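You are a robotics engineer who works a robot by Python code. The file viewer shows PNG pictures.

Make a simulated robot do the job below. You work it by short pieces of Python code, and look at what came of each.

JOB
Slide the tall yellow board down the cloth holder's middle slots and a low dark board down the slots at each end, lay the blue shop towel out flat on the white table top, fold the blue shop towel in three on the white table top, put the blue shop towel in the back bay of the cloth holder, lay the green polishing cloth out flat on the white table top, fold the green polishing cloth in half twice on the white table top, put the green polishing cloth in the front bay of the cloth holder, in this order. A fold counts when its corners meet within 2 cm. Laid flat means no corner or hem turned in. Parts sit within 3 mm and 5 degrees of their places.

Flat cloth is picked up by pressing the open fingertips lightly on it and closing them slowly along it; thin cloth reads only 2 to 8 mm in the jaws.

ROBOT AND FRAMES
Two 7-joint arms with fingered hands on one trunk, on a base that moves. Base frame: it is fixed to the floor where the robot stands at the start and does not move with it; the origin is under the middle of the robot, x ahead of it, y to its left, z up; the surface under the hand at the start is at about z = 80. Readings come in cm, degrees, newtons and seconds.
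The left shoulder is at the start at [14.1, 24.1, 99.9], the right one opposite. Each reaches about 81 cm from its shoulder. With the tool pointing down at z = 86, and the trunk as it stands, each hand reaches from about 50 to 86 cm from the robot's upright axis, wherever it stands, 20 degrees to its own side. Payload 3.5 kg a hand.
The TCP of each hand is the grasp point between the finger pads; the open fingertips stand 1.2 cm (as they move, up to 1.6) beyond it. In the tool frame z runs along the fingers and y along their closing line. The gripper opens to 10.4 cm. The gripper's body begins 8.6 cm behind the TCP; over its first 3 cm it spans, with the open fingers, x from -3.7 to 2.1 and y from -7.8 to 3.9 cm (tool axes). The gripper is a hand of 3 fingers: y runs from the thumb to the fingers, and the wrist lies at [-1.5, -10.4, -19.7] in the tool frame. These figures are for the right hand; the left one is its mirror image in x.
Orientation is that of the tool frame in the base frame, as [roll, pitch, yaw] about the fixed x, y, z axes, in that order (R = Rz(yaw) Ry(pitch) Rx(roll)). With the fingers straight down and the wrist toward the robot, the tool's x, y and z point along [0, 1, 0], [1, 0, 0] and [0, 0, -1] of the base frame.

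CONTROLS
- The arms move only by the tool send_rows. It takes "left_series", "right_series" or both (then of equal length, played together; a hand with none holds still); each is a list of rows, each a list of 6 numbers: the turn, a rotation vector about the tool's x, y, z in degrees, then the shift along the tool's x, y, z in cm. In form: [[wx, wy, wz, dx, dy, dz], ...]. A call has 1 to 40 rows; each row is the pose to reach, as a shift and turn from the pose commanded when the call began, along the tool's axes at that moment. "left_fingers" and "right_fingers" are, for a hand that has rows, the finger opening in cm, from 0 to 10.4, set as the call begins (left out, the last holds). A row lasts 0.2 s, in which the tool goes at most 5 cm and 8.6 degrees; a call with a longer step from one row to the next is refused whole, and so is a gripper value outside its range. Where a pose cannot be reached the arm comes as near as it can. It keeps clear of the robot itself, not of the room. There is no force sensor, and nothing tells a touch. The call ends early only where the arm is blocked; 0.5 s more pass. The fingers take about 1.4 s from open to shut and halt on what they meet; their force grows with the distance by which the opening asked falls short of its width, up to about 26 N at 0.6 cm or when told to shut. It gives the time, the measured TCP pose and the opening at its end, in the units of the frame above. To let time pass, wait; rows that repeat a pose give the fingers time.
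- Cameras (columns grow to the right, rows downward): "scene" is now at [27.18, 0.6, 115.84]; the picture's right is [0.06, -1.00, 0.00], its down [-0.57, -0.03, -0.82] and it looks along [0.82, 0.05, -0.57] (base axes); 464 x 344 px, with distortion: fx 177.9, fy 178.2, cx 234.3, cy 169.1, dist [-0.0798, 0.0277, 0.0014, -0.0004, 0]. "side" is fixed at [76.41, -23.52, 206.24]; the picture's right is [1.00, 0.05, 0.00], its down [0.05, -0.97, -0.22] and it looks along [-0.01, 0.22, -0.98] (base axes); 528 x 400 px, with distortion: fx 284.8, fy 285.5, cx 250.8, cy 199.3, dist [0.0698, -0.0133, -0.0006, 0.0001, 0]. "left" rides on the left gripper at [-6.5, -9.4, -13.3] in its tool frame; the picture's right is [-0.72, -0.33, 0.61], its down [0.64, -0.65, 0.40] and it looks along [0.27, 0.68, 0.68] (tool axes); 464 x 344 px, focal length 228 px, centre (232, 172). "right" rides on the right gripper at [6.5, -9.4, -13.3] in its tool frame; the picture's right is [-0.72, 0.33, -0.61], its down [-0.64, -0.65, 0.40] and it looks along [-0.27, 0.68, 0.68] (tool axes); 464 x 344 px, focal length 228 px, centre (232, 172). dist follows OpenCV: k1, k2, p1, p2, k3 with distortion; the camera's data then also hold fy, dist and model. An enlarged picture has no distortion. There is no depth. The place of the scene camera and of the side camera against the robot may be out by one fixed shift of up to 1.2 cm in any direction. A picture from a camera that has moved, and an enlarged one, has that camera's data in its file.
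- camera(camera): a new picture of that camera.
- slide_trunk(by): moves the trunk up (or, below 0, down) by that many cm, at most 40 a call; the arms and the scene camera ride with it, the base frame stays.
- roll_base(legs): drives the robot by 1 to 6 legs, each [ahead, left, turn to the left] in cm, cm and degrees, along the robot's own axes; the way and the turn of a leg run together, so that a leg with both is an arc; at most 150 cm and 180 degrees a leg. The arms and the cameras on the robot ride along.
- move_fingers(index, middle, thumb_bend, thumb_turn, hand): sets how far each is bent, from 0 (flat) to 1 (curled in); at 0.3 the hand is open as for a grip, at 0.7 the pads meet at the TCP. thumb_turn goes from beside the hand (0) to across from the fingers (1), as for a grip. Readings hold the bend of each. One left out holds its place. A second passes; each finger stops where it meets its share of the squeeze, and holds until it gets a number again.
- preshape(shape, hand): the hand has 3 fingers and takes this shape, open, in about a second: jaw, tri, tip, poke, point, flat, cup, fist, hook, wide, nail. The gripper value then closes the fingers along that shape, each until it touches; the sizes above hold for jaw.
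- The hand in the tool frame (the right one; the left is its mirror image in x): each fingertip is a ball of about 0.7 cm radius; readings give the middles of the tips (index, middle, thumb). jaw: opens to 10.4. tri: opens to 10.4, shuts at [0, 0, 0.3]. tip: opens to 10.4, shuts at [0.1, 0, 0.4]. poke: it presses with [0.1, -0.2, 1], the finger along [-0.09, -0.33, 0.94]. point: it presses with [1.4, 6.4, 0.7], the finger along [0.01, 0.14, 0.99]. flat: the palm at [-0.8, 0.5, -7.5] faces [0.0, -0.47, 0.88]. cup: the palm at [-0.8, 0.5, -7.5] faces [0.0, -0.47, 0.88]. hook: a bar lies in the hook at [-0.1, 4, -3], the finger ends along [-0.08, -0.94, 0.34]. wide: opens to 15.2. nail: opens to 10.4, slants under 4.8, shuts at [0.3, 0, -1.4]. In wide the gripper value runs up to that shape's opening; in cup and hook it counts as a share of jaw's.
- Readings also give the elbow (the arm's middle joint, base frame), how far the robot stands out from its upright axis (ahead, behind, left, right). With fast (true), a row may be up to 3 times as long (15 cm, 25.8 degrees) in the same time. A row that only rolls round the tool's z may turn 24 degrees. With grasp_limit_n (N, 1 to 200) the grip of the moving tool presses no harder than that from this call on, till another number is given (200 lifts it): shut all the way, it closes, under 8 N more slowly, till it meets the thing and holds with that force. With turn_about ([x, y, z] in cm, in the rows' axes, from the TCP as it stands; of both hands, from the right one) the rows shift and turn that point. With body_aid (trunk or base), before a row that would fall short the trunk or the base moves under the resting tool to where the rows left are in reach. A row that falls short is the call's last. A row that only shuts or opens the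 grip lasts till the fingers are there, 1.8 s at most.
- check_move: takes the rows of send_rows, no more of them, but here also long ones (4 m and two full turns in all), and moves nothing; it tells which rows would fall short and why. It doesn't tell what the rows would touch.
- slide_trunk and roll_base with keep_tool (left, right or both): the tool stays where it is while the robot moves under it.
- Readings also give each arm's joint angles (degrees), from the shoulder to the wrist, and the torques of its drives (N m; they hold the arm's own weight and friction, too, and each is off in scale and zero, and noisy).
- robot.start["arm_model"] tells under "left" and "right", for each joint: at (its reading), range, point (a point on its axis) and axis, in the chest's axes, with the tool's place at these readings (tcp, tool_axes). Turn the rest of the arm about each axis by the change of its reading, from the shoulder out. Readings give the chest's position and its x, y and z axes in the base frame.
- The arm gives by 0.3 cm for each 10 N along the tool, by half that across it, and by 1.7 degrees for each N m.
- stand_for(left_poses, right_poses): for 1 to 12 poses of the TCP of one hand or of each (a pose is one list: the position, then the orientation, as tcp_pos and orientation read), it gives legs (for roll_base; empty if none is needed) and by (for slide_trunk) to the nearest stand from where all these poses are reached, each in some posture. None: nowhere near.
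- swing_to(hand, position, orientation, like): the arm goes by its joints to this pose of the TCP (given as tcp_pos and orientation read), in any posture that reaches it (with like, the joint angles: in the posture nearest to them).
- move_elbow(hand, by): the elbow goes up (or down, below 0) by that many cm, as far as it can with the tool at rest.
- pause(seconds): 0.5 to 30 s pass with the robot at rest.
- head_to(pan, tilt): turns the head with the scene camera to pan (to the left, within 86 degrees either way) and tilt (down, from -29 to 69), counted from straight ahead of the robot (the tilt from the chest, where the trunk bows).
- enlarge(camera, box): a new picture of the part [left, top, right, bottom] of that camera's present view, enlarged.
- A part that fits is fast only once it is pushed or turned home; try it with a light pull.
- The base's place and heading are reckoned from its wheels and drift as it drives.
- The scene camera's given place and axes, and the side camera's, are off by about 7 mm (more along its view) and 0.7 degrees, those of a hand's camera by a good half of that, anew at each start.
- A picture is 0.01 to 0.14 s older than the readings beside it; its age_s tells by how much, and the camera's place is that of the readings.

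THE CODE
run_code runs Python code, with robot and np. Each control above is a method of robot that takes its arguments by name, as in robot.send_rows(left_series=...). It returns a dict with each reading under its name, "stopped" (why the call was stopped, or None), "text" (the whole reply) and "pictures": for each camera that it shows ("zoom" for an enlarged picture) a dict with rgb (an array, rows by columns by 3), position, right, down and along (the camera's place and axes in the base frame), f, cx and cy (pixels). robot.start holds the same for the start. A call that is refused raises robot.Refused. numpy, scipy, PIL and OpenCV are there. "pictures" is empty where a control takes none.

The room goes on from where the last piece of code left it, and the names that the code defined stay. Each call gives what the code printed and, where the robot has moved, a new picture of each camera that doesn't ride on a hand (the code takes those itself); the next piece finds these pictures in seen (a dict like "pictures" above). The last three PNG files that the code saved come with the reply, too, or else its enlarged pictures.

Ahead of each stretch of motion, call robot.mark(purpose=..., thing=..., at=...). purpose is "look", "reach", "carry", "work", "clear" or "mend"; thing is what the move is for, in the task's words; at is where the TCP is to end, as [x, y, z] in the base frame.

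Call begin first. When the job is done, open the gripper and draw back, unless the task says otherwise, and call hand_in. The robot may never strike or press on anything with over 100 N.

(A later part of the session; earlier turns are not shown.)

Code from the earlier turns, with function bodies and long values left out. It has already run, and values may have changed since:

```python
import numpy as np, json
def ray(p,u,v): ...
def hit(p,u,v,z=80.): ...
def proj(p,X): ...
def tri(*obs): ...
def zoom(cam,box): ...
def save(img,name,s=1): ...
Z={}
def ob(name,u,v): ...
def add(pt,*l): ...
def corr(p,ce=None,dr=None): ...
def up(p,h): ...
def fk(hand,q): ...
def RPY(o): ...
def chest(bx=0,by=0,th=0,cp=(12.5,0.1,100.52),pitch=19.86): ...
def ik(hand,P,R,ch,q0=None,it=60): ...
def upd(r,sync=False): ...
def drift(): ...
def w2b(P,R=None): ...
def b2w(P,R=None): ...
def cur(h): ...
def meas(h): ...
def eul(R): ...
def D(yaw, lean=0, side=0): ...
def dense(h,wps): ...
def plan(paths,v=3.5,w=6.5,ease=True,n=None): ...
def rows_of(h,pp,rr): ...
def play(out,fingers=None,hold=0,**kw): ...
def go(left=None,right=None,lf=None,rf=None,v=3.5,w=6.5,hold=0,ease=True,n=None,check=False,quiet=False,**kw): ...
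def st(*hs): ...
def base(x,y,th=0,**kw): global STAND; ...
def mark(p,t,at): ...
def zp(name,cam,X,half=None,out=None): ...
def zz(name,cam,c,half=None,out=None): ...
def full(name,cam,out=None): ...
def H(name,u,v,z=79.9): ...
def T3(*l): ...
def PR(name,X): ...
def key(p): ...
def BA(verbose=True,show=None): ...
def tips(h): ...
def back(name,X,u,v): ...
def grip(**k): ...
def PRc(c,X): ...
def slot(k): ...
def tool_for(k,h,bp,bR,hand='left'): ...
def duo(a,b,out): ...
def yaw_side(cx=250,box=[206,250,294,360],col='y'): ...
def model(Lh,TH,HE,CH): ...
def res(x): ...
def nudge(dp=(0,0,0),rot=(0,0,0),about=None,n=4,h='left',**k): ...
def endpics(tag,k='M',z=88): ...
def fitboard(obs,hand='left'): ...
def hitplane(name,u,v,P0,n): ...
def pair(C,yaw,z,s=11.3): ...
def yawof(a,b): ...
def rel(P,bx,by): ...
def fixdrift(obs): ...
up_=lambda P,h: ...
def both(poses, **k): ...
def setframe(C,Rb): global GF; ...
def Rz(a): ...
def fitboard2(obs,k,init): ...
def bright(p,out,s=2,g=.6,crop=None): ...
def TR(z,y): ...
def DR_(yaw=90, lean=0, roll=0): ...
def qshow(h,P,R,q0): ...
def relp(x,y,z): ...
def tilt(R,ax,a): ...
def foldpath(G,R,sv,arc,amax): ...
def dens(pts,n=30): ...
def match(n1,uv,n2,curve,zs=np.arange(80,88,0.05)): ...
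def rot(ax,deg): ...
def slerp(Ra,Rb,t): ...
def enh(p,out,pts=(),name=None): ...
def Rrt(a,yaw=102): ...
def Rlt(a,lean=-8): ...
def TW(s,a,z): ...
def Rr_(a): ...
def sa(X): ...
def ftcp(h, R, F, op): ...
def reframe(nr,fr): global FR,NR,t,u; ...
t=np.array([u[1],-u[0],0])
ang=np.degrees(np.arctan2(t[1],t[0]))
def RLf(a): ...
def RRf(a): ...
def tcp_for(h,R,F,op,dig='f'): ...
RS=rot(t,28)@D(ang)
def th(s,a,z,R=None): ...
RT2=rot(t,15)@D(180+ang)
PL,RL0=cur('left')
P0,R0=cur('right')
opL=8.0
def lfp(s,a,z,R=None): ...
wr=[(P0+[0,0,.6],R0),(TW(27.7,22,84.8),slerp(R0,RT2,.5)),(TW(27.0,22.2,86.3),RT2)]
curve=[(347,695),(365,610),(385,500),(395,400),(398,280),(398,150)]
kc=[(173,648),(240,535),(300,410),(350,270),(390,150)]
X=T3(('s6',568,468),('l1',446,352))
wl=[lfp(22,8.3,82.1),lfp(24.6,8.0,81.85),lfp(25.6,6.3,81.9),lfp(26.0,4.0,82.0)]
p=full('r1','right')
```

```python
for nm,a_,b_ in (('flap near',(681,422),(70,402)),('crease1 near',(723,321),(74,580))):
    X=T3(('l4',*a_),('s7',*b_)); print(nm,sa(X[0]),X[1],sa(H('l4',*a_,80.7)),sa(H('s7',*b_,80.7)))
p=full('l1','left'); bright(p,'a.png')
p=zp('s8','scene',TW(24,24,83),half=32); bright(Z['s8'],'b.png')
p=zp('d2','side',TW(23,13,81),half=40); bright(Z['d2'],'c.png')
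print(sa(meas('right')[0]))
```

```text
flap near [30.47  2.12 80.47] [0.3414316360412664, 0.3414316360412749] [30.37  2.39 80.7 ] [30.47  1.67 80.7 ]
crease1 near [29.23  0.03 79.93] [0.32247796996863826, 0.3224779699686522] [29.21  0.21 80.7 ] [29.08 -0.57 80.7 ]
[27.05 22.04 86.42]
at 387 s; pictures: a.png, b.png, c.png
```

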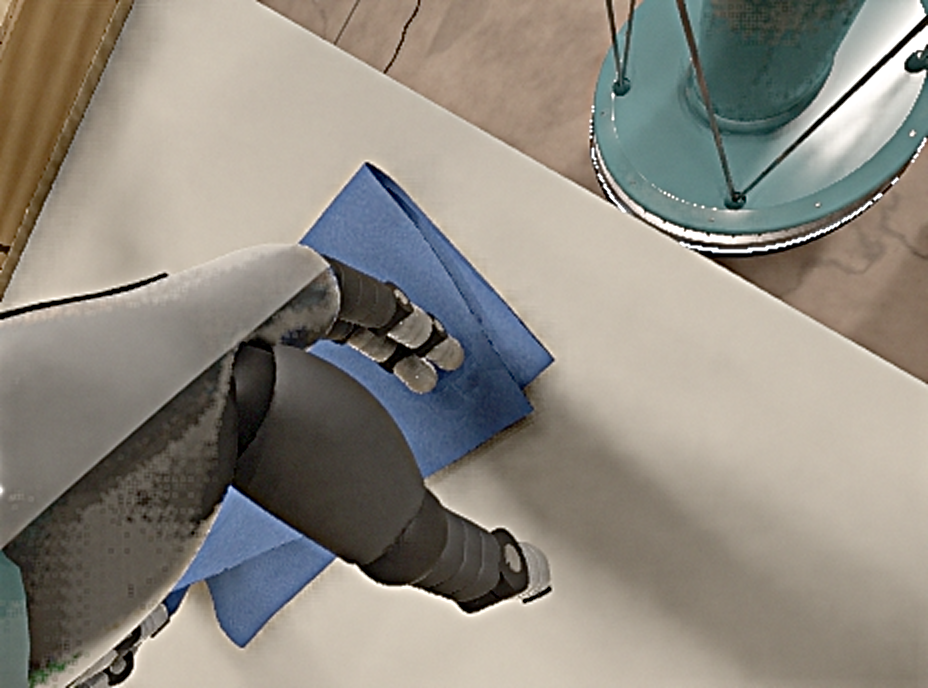

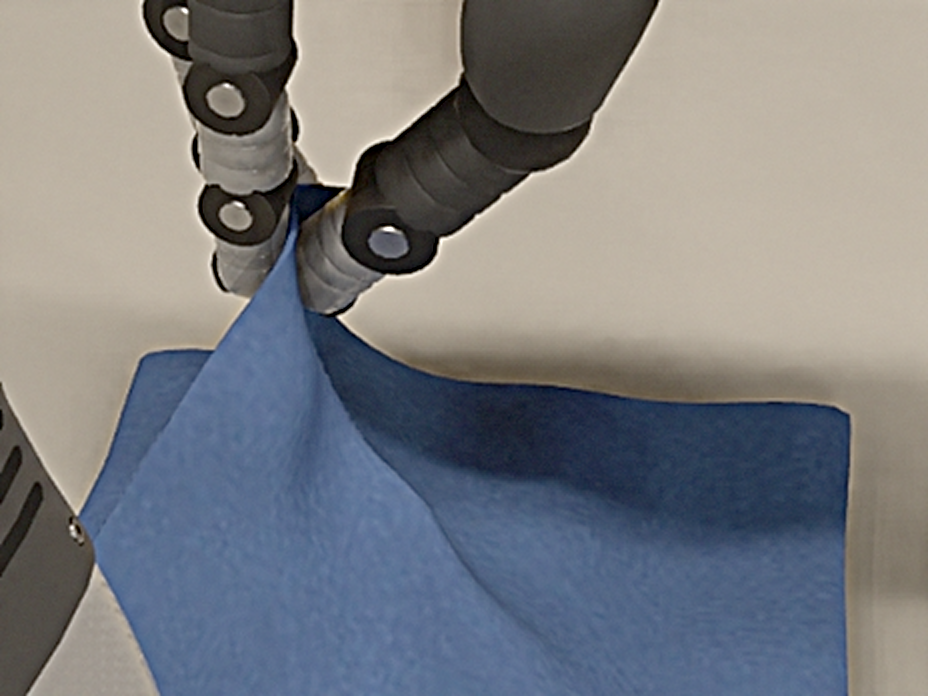

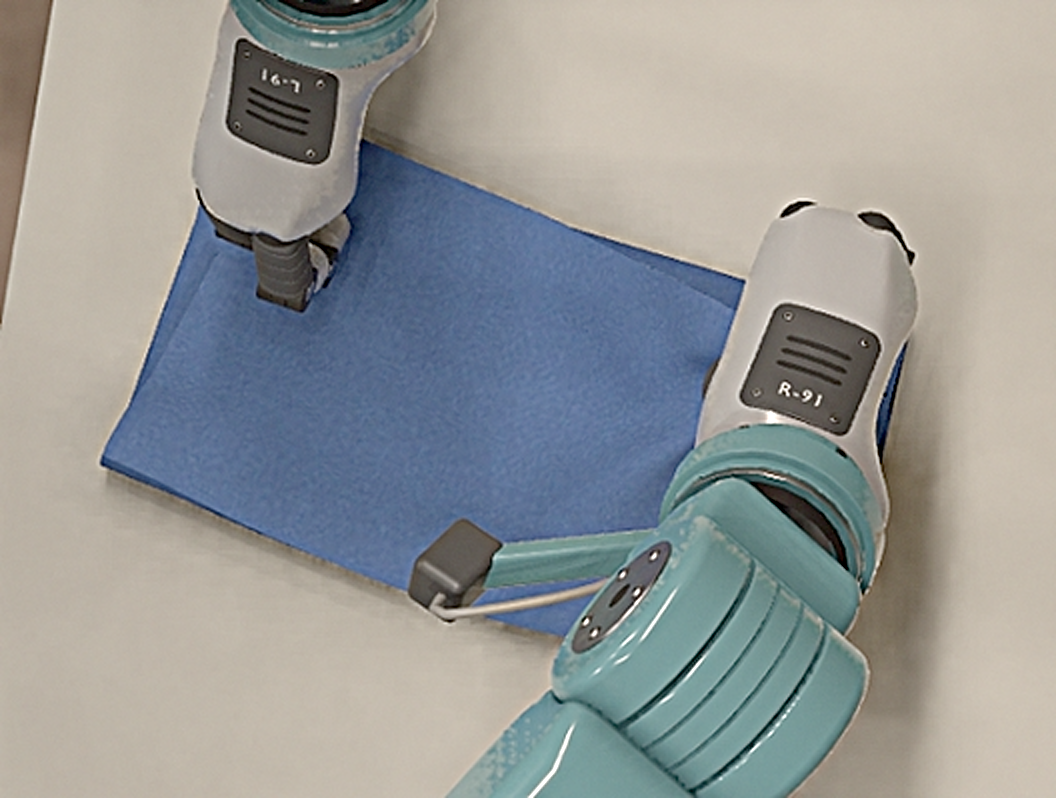

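```python
print('c1 far',sa(H('l1',243,646,80.4)),sa(H('s8',143,354,80.4)))
print('c2 far',sa(H('s8',848,410,80.6)))
print('c2 near',sa(H('l1',366,162,80.6)),sa(H('d2',102,463,80.6)))
print('c1 near',sa(H('l1',555,360,80.3)),sa(H('s7',74,580,80.3)))
print('flap near',sa(H('l1',533,409,81)),sa(H('s7',70,402,81)))
for uv in [(363,140),(470,185),(570,227),(745,281),(102,463),(250,528),(410,590),(555,635)]: print(uv,sa(H('d2',*uv,80.6)))
p=zp('s9','scene',TW(20,1,81),half=30); bright(Z['s9'],'a.png')
p=zp('l5','left',TW(18,1,81),half=55); bright(Z['l5'],'b.png')
p=zp('l6','left',TW(28,21,84),half=60); bright(Z['l6'],'c.png')
```

```text
c1 far [30.59 25.32 80.4 ] [30.67 24.57 80.4 ]
c2 far [17.01 27.9  80.6 ]
c2 near [14.17  1.41 80.6 ] [15.86  0.08 80.6 ]
c1 near [29.15  0.28 80.3 ] [29.21 -0.42 80.3 ]
flap near [30.33  2.32 81.  ] [30.35  1.54 81.  ]
(363, 140) [30.01  4.15 80.6 ]
(470, 185) [29.8   8.28 80.6 ]
(570, 227) [29.61 12.11 80.6 ]
(745, 281) [29.94 18.54 80.6 ]
(102, 463) [15.86  0.08 80.6 ]
(250, 528) [15.54  5.72 80.6 ]
(410, 590) [15.46 11.66 80.6 ]
(555, 635) [15.76 16.87 80.6 ]
at 387 s; pictures: a.png, b.png, c.png
```

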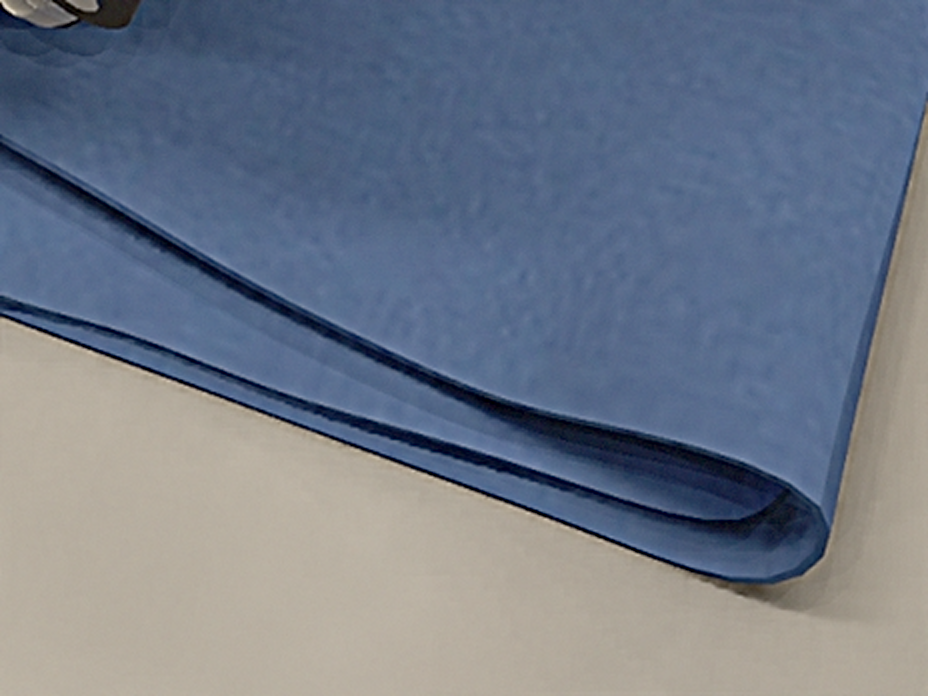

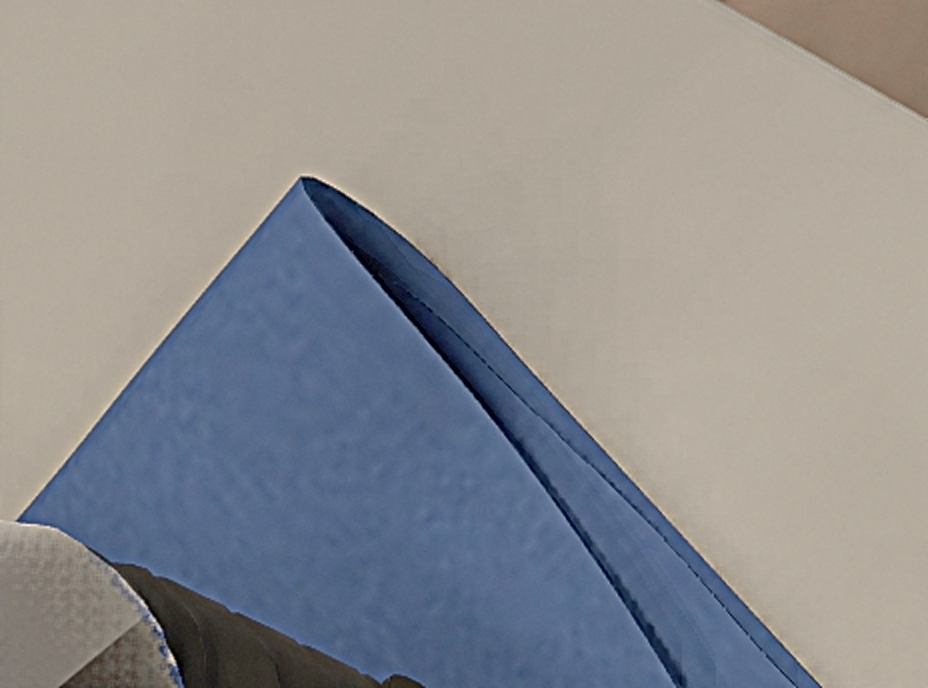

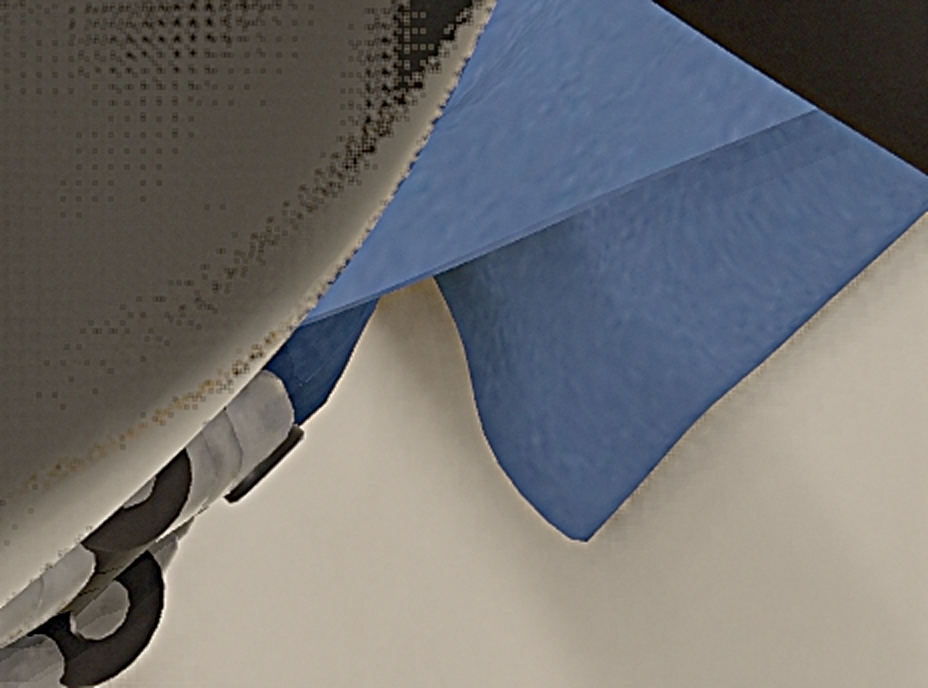

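```python
RR=D(180+ang)
wr=[(TW(28.0,21.9,84.0),slerp(RT2,RR,.6)),(TW(28.2,21.8,81.75),RR)]
mark('work','blue shop towel',wr[-1][0])
r=go(right=wr,v=1.3)
print([sa(x) for x in tips('right')])
p=full('l1','left'); bright(p,'a.png')
p=zp('s8','scene',TW(24,20,82),half=40); bright(Z['s8'],'b.png')
p=full('r1','right'); bright(p,'c.png')
```

```text
right t 388.2 [82.59 13.66 81.84] [-179.8    0.1  161.9] err [-0.12  0.14  0.09] [-0.22 -0.03 -0.03] w 0.0 q [106  16 -81  68  98 -62 -23] elb [ 61. -15.  99.]
[array([28.5 , 21.11, 81.45]), array([28.19, 22.77, 81.38]), array([27.42, 21.69, 81.5 ])]
at 388 s; pictures: scene, side, a.png, b.png, c.png
```

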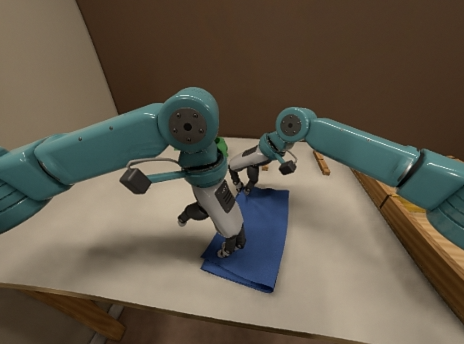

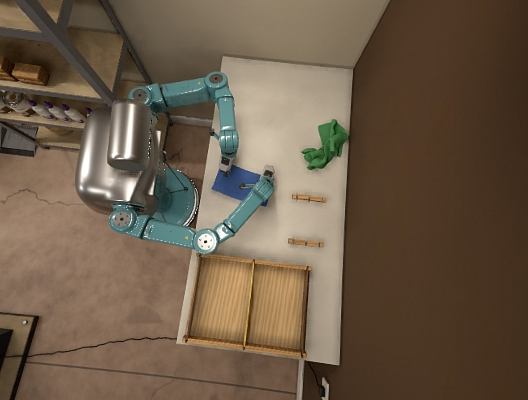

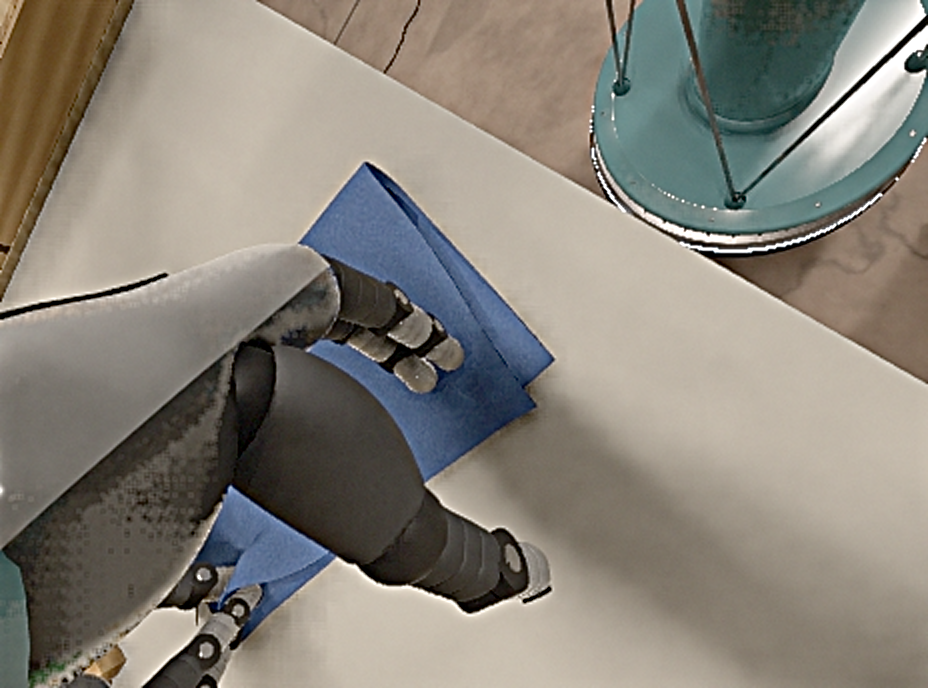

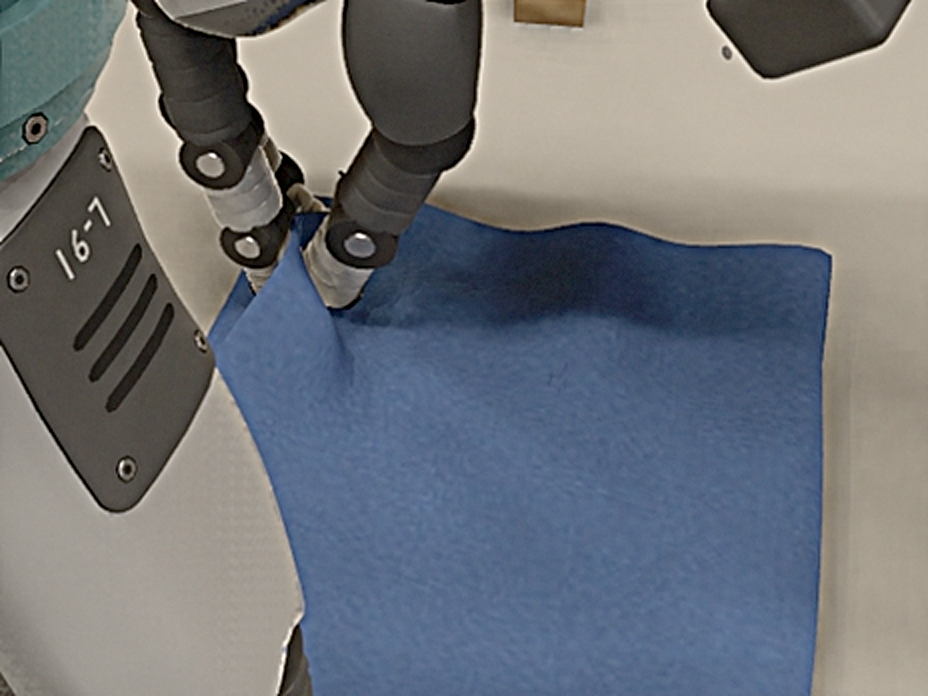

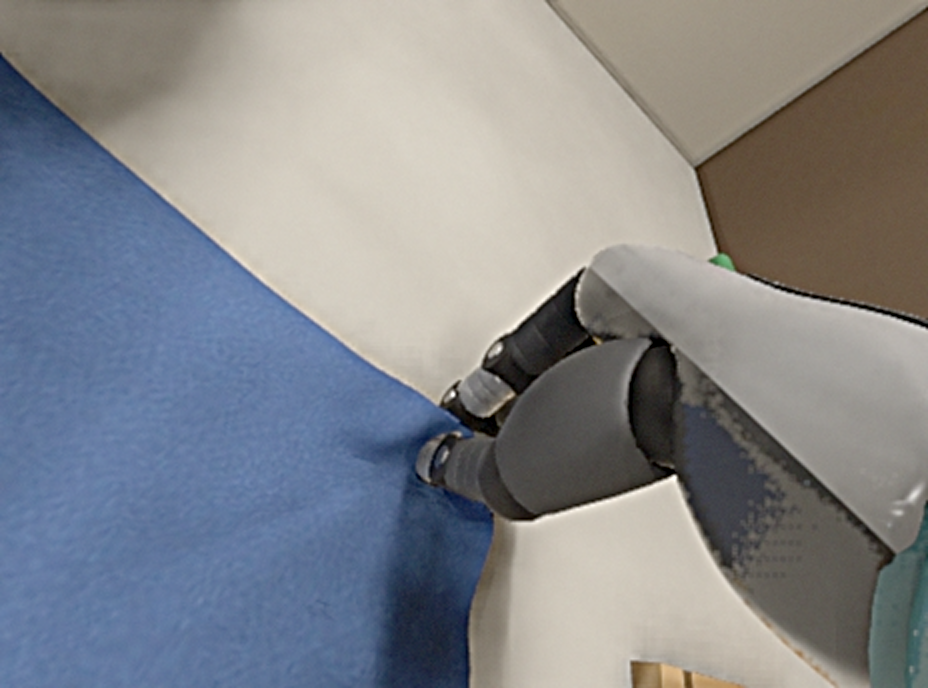

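```python
wr=[(TW(28.3,21.4,82.4),RR),(TW(28.5,20.2,82.3),RR),(TW(28.5,20.0,81.6),RR)]
mark('work','blue shop towel',wr[-1][0])
r=go(right=wr,v=0.9,ease=False)
print([sa(x) for x in tips('right')])
p=full('l1','left'); bright(p,'a.png')
p=zp('s8','scene',TW(24,20,82),half=40); bright(Z['s8'],'b.png')
p=zp('s7','scene',TW(25,4,82),half=35); bright(Z['s7'],'c.png')
```

```text
right t 389.3 [81.01 14.53 81.7 ] [-179.9    0.2  161.9] err [-0.08  0.17  0.1 ] [-0.16 -0.16 -0.03] w 0.0 q [106  18 -82  74  96 -61 -19] elb [ 61. -16.  99.]
[array([28.84, 19.34, 81.31]), array([28.53, 21.  , 81.24]), array([27.76, 19.92, 81.36])]
at 389 s; pictures: scene, side, a.png, b.png, c.png
```

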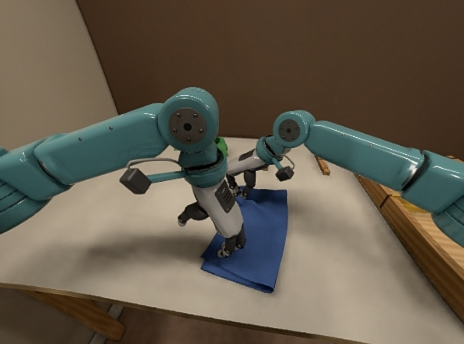

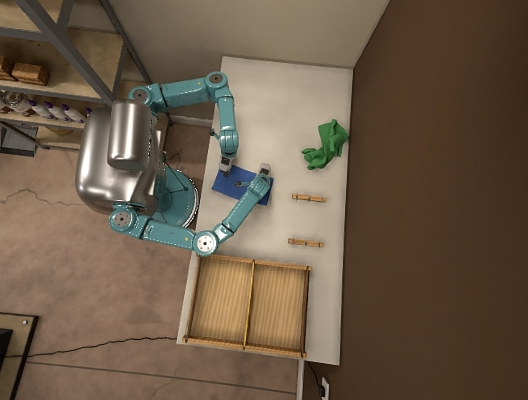

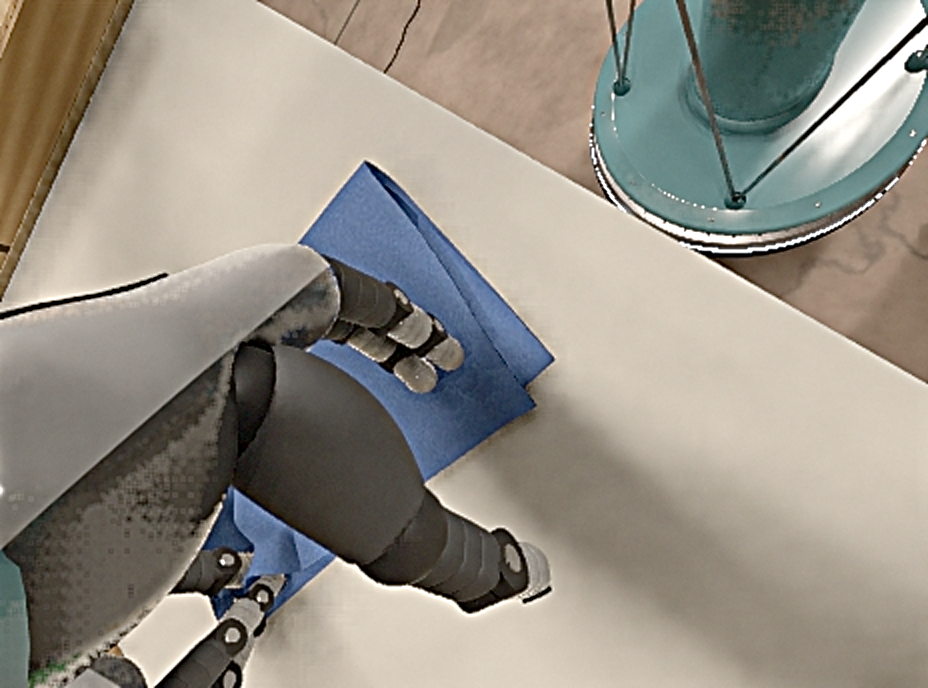

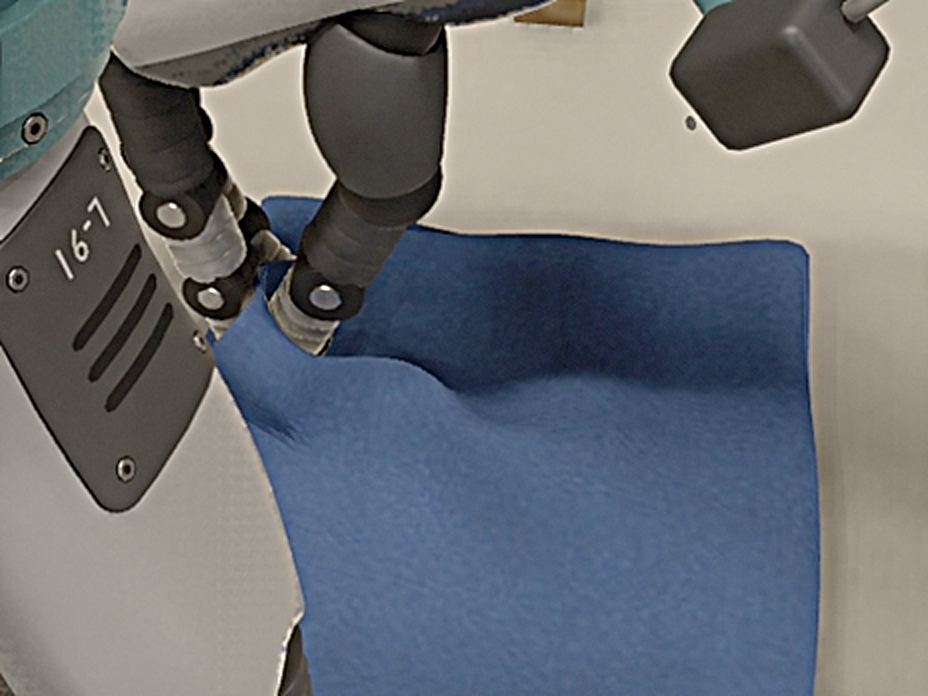

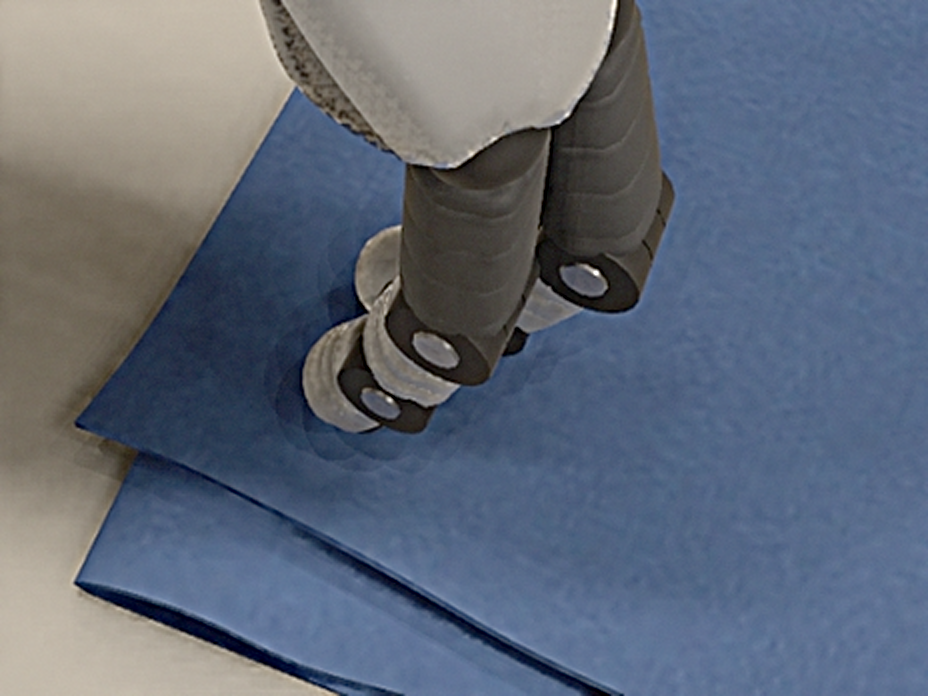

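```python
wl=[lfp(27.3,5.0,82.0),lfp(27.6,5.0,81.1),lfp(26.7,3.1,81.1)]
mark('work','blue shop towel',wl[-1][0])
r=go(left=wl,v=0.9,ease=False)
print([sa(x) for x in tips('left')])
p=full('l1','left'); bright(p,'a.png')
p=zp('s8','scene',TW(24,20,82),half=40); bright(Z['s8'],'b.png')
p=zp('s7','scene',TW(24,3,82),half=40); bright(Z['s7'],'c.png')
```

```text
left t 391.0 [65.39 21.78 83.93] [-151.7   -0.1  -17.9] err [-0.07  0.03  0.3 ] [ 0.25 -0.19  0.17] w 8.0 q [106  25 -74 107  94 -97 -25] elb [59. 49. 99.]
[array([26.72,  2.12, 81.39]), array([26.78,  3.89, 81.32]), array([35.02,  2.76, 86.02])]
at 391 s; pictures: scene, side, a.png, b.png, c.png
```

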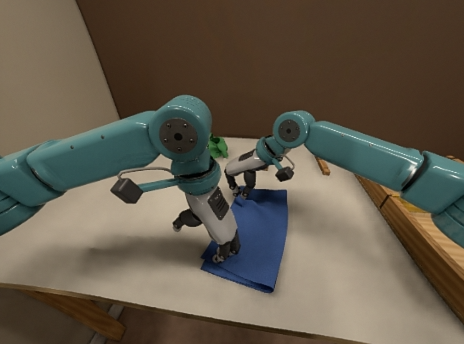

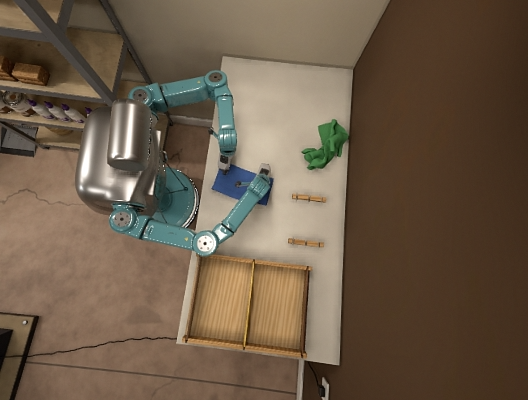

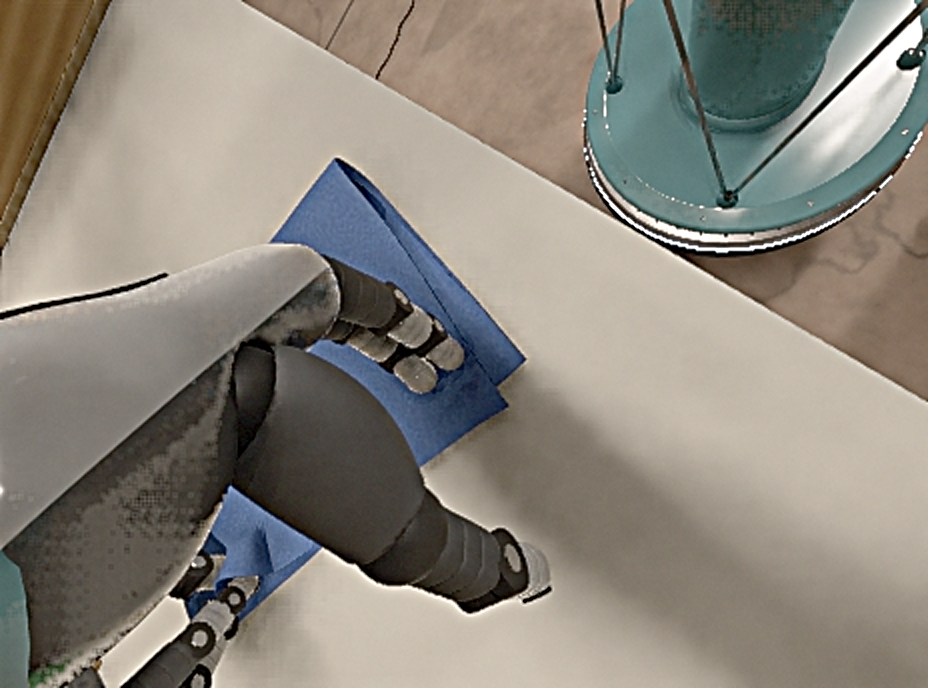

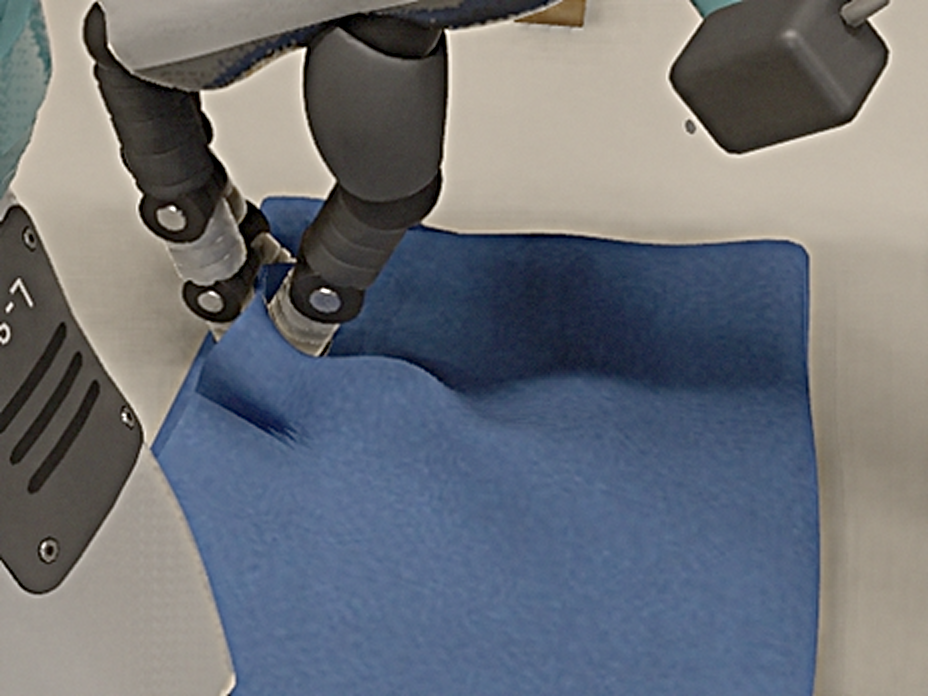

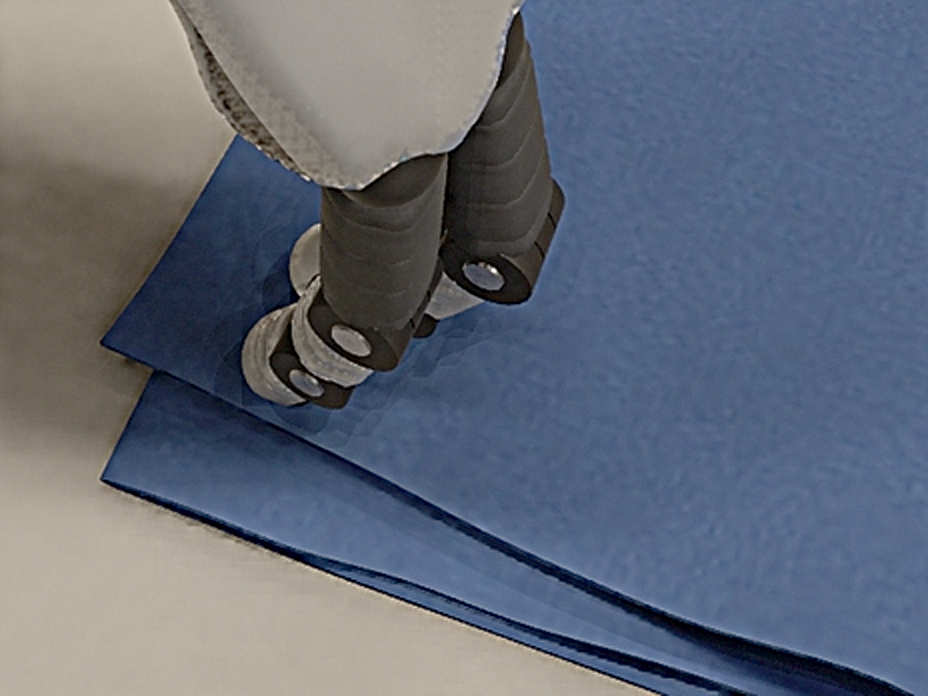

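```python
RS2=rot(t,8)@D(ang); opL=10.0
P0,R0=cur('left')
wl=[(P0+[0,0,1.2],R0),lfp(27.5,4.8,83,slerp(RS,RS2,.7)),lfp(27.6,5.2,81.9,RS2)]
mark('work','blue shop towel',wl[-1][0])
r=go(left=wl,lf=opL,v=1.3)
wl=[lfp(27.6,5.2,80.9,RS2),lfp(27.1,4.2,80.9,RS2)]
r=go(left=wl,v=0.7,ease=False)
print([sa(x) for x in tips('left')])
p=full('l1','left'); bright(p,'a.png')
p=zp('s7','scene',TW(24,3,82),half=40); bright(Z['s7'],'c.png')
```

```text
left t 392.5 [68.3  23.55 83.3 ] [-172.1    0.   -18. ] err [0.06 0.06 0.24] [-0.1   0.03  0.07] w 9.62 q [ 97  35 -65 101 103 -88 -42] elb [56. 54. 96.]
left t 393.7 [67.03 23.33 82.28] [-172.    -0.1  -17.9] err [-0.1  -0.    0.22] [-0.03 -0.1   0.17] w 9.63 q [ 95  36 -65 105 102 -86 -40] elb [56. 55. 95.]
[array([27.42,  3.18, 81.16]), array([27.07,  4.89, 81.12]), array([38.38,  3.85, 82.85])]
at 394 s; pictures: scene, side, a.png, c.png
```

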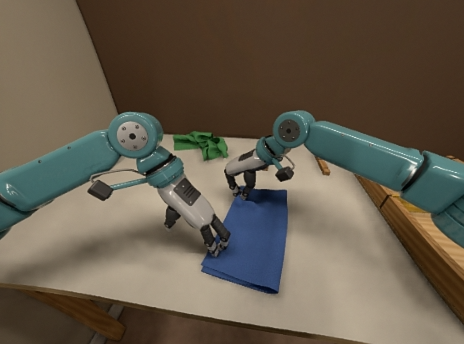

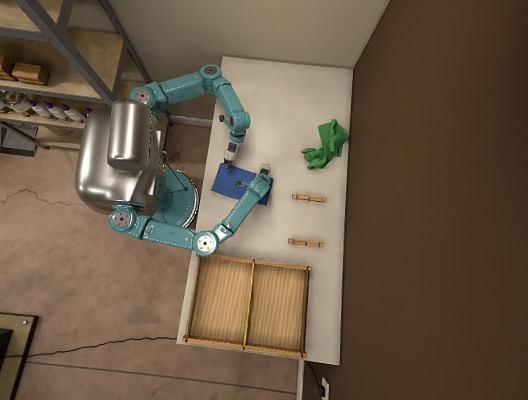

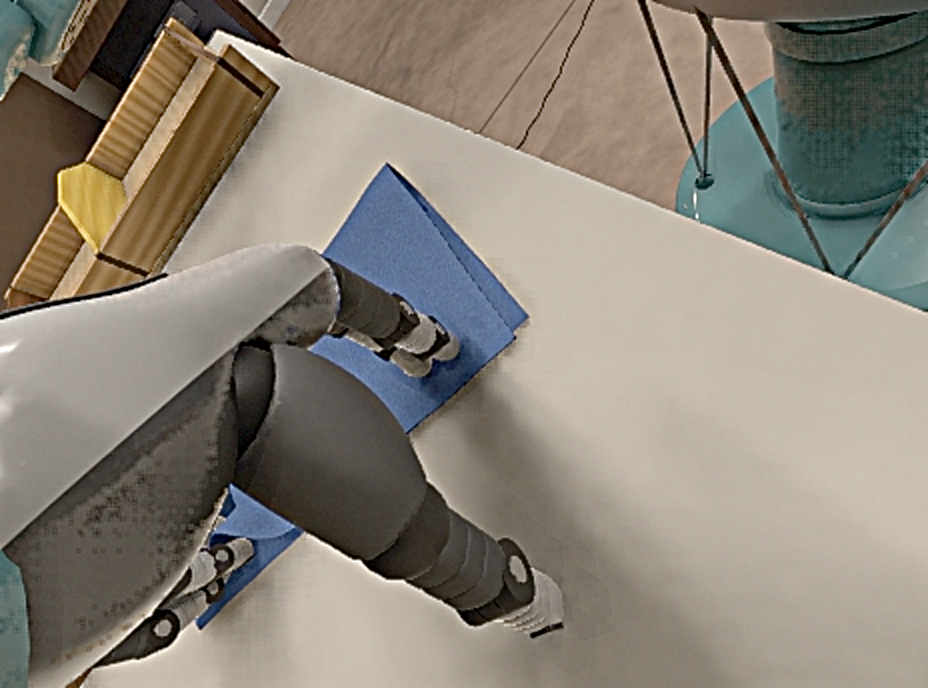

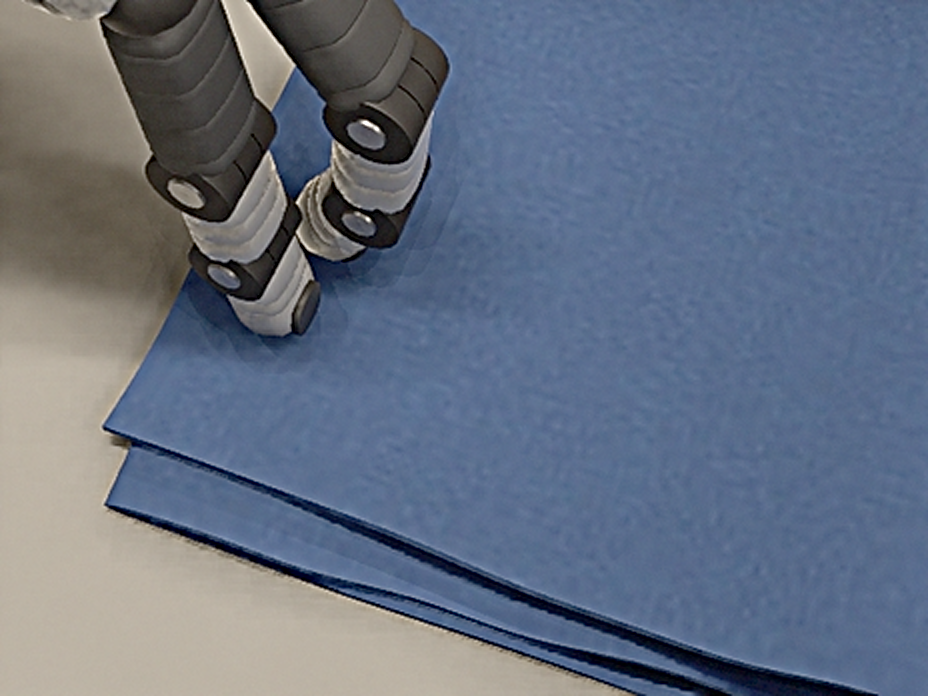

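```python
wl=[lfp(26.8,3.3,80.95,RS2)]
mark('work','blue shop towel',wl[-1][0])
r=go(left=wl,v=0.6,ease=False)
print([sa(x) for x in tips('left')])
p=full('l1','left'); bright(p,'a.png')
p=zp('s8','scene',TW(24,20,82),half=40); bright(Z['s8'],'b.png')
p=zp('s7','scene',TW(22,3,82),half=50); bright(Z['s7'],'c.png')
```

```text
left t 394.6 [66.24 23.41 82.37] [-172.1    0.   -17.9] err [0.05 0.09 0.26] [-0.1   0.03  0.17] w 9.56 q [ 95  37 -65 107 102 -86 -39] elb [55. 55. 95.]
[array([27.25,  2.4 , 81.26]), array([26.9 ,  4.11, 81.22]), array([38.21,  3.06, 82.93])]
at 395 s; pictures: scene, side, a.png, b.png, c.png
```

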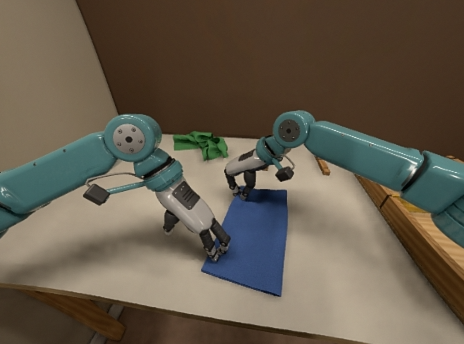

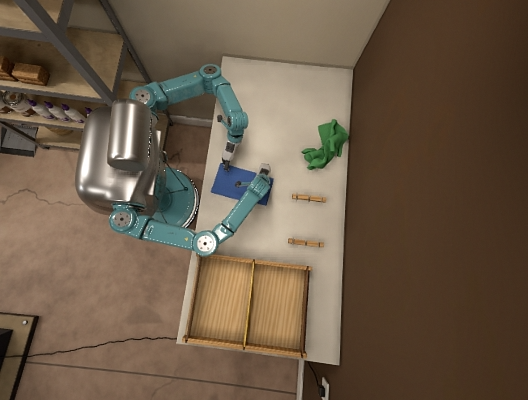

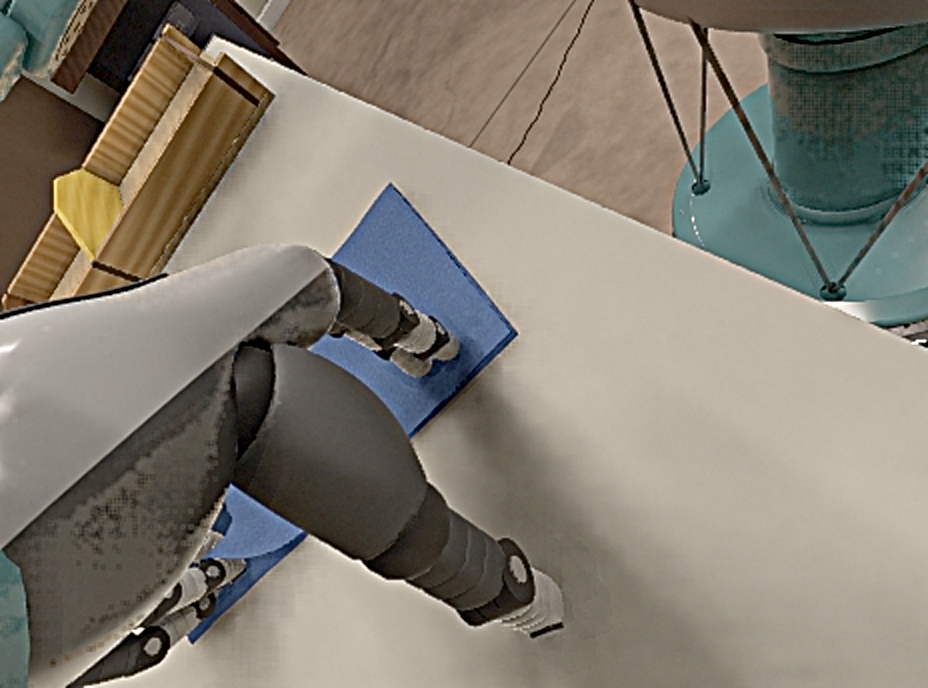

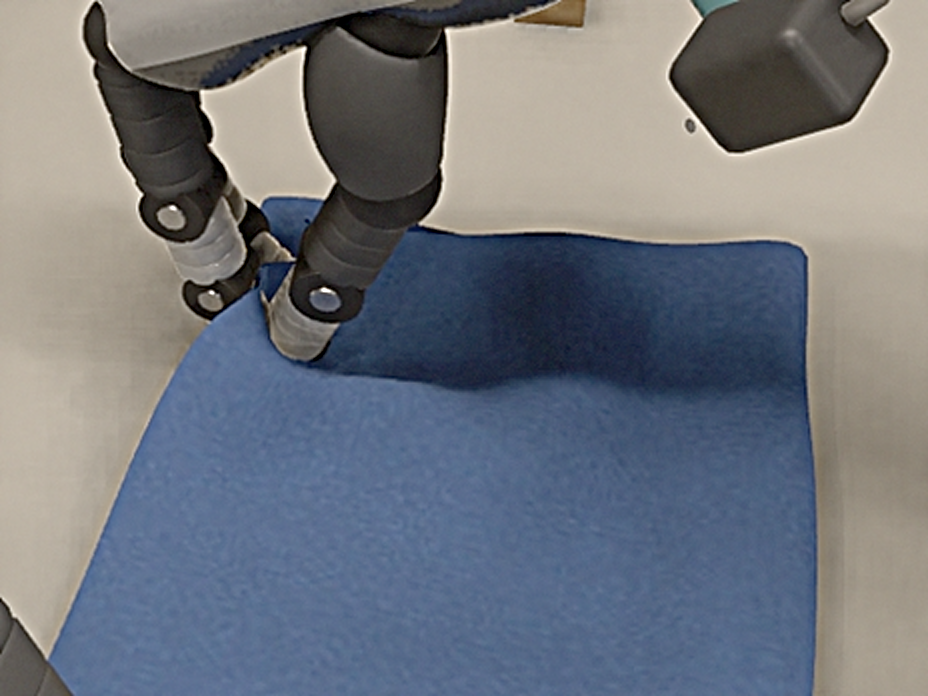

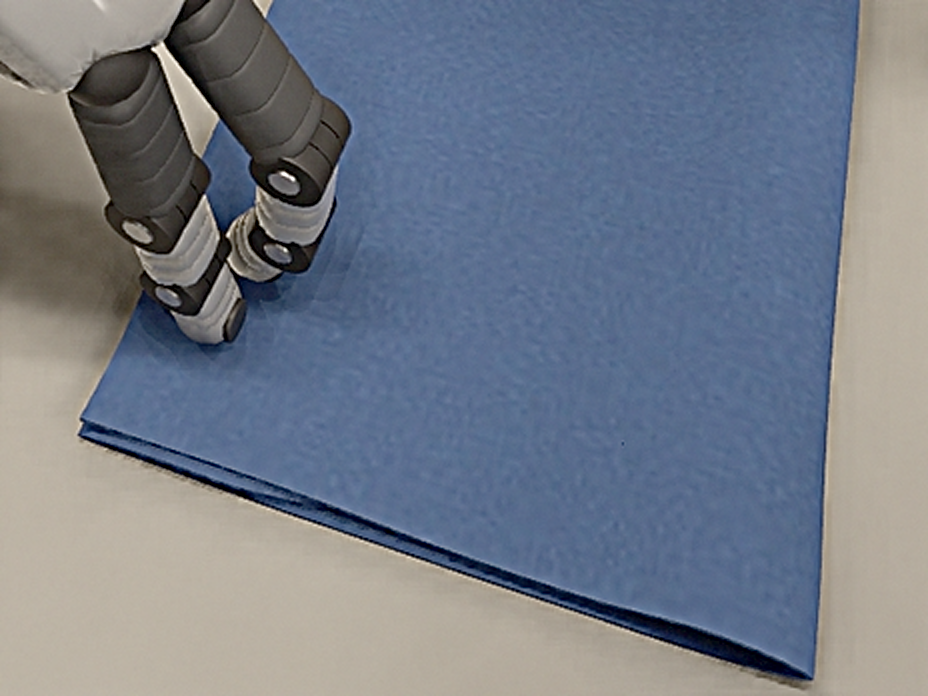

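```python
mark('clear','blue shop towel',TW(32,21,87))
r=go(right=[(TW(28.7,20.0,82.5),RR)],n=1,ease=False,quiet=True)
r=go(right=[(TW(30.5,20.3,82.7),RR),(TW(32.3,20.8,83.2),RR),(TW(32.5,21,86.5),RR)],rf=4.5,v=1.3,ease=False)
p=full('r1','right'); bright(p,'a.png')
p=zp('s8','scene',TW(24,20,82),half=40); bright(Z['s8'],'b.png')
p=zp('l5','left',TW(28,22,81),half=60); bright(Z['l5'],'c.png')
```

```text
right t 397.3 [83.29 17.91 86.57] [-179.9    0.1  161.9] err [0.01 0.05 0.07] [-0.13 -0.06 -0.03] w 4.47 q [111   7 -80  58 100 -66 -23] elb [ 61. -10. 102.]
at 397 s; pictures: scene, side, a.png, b.png, c.png
```

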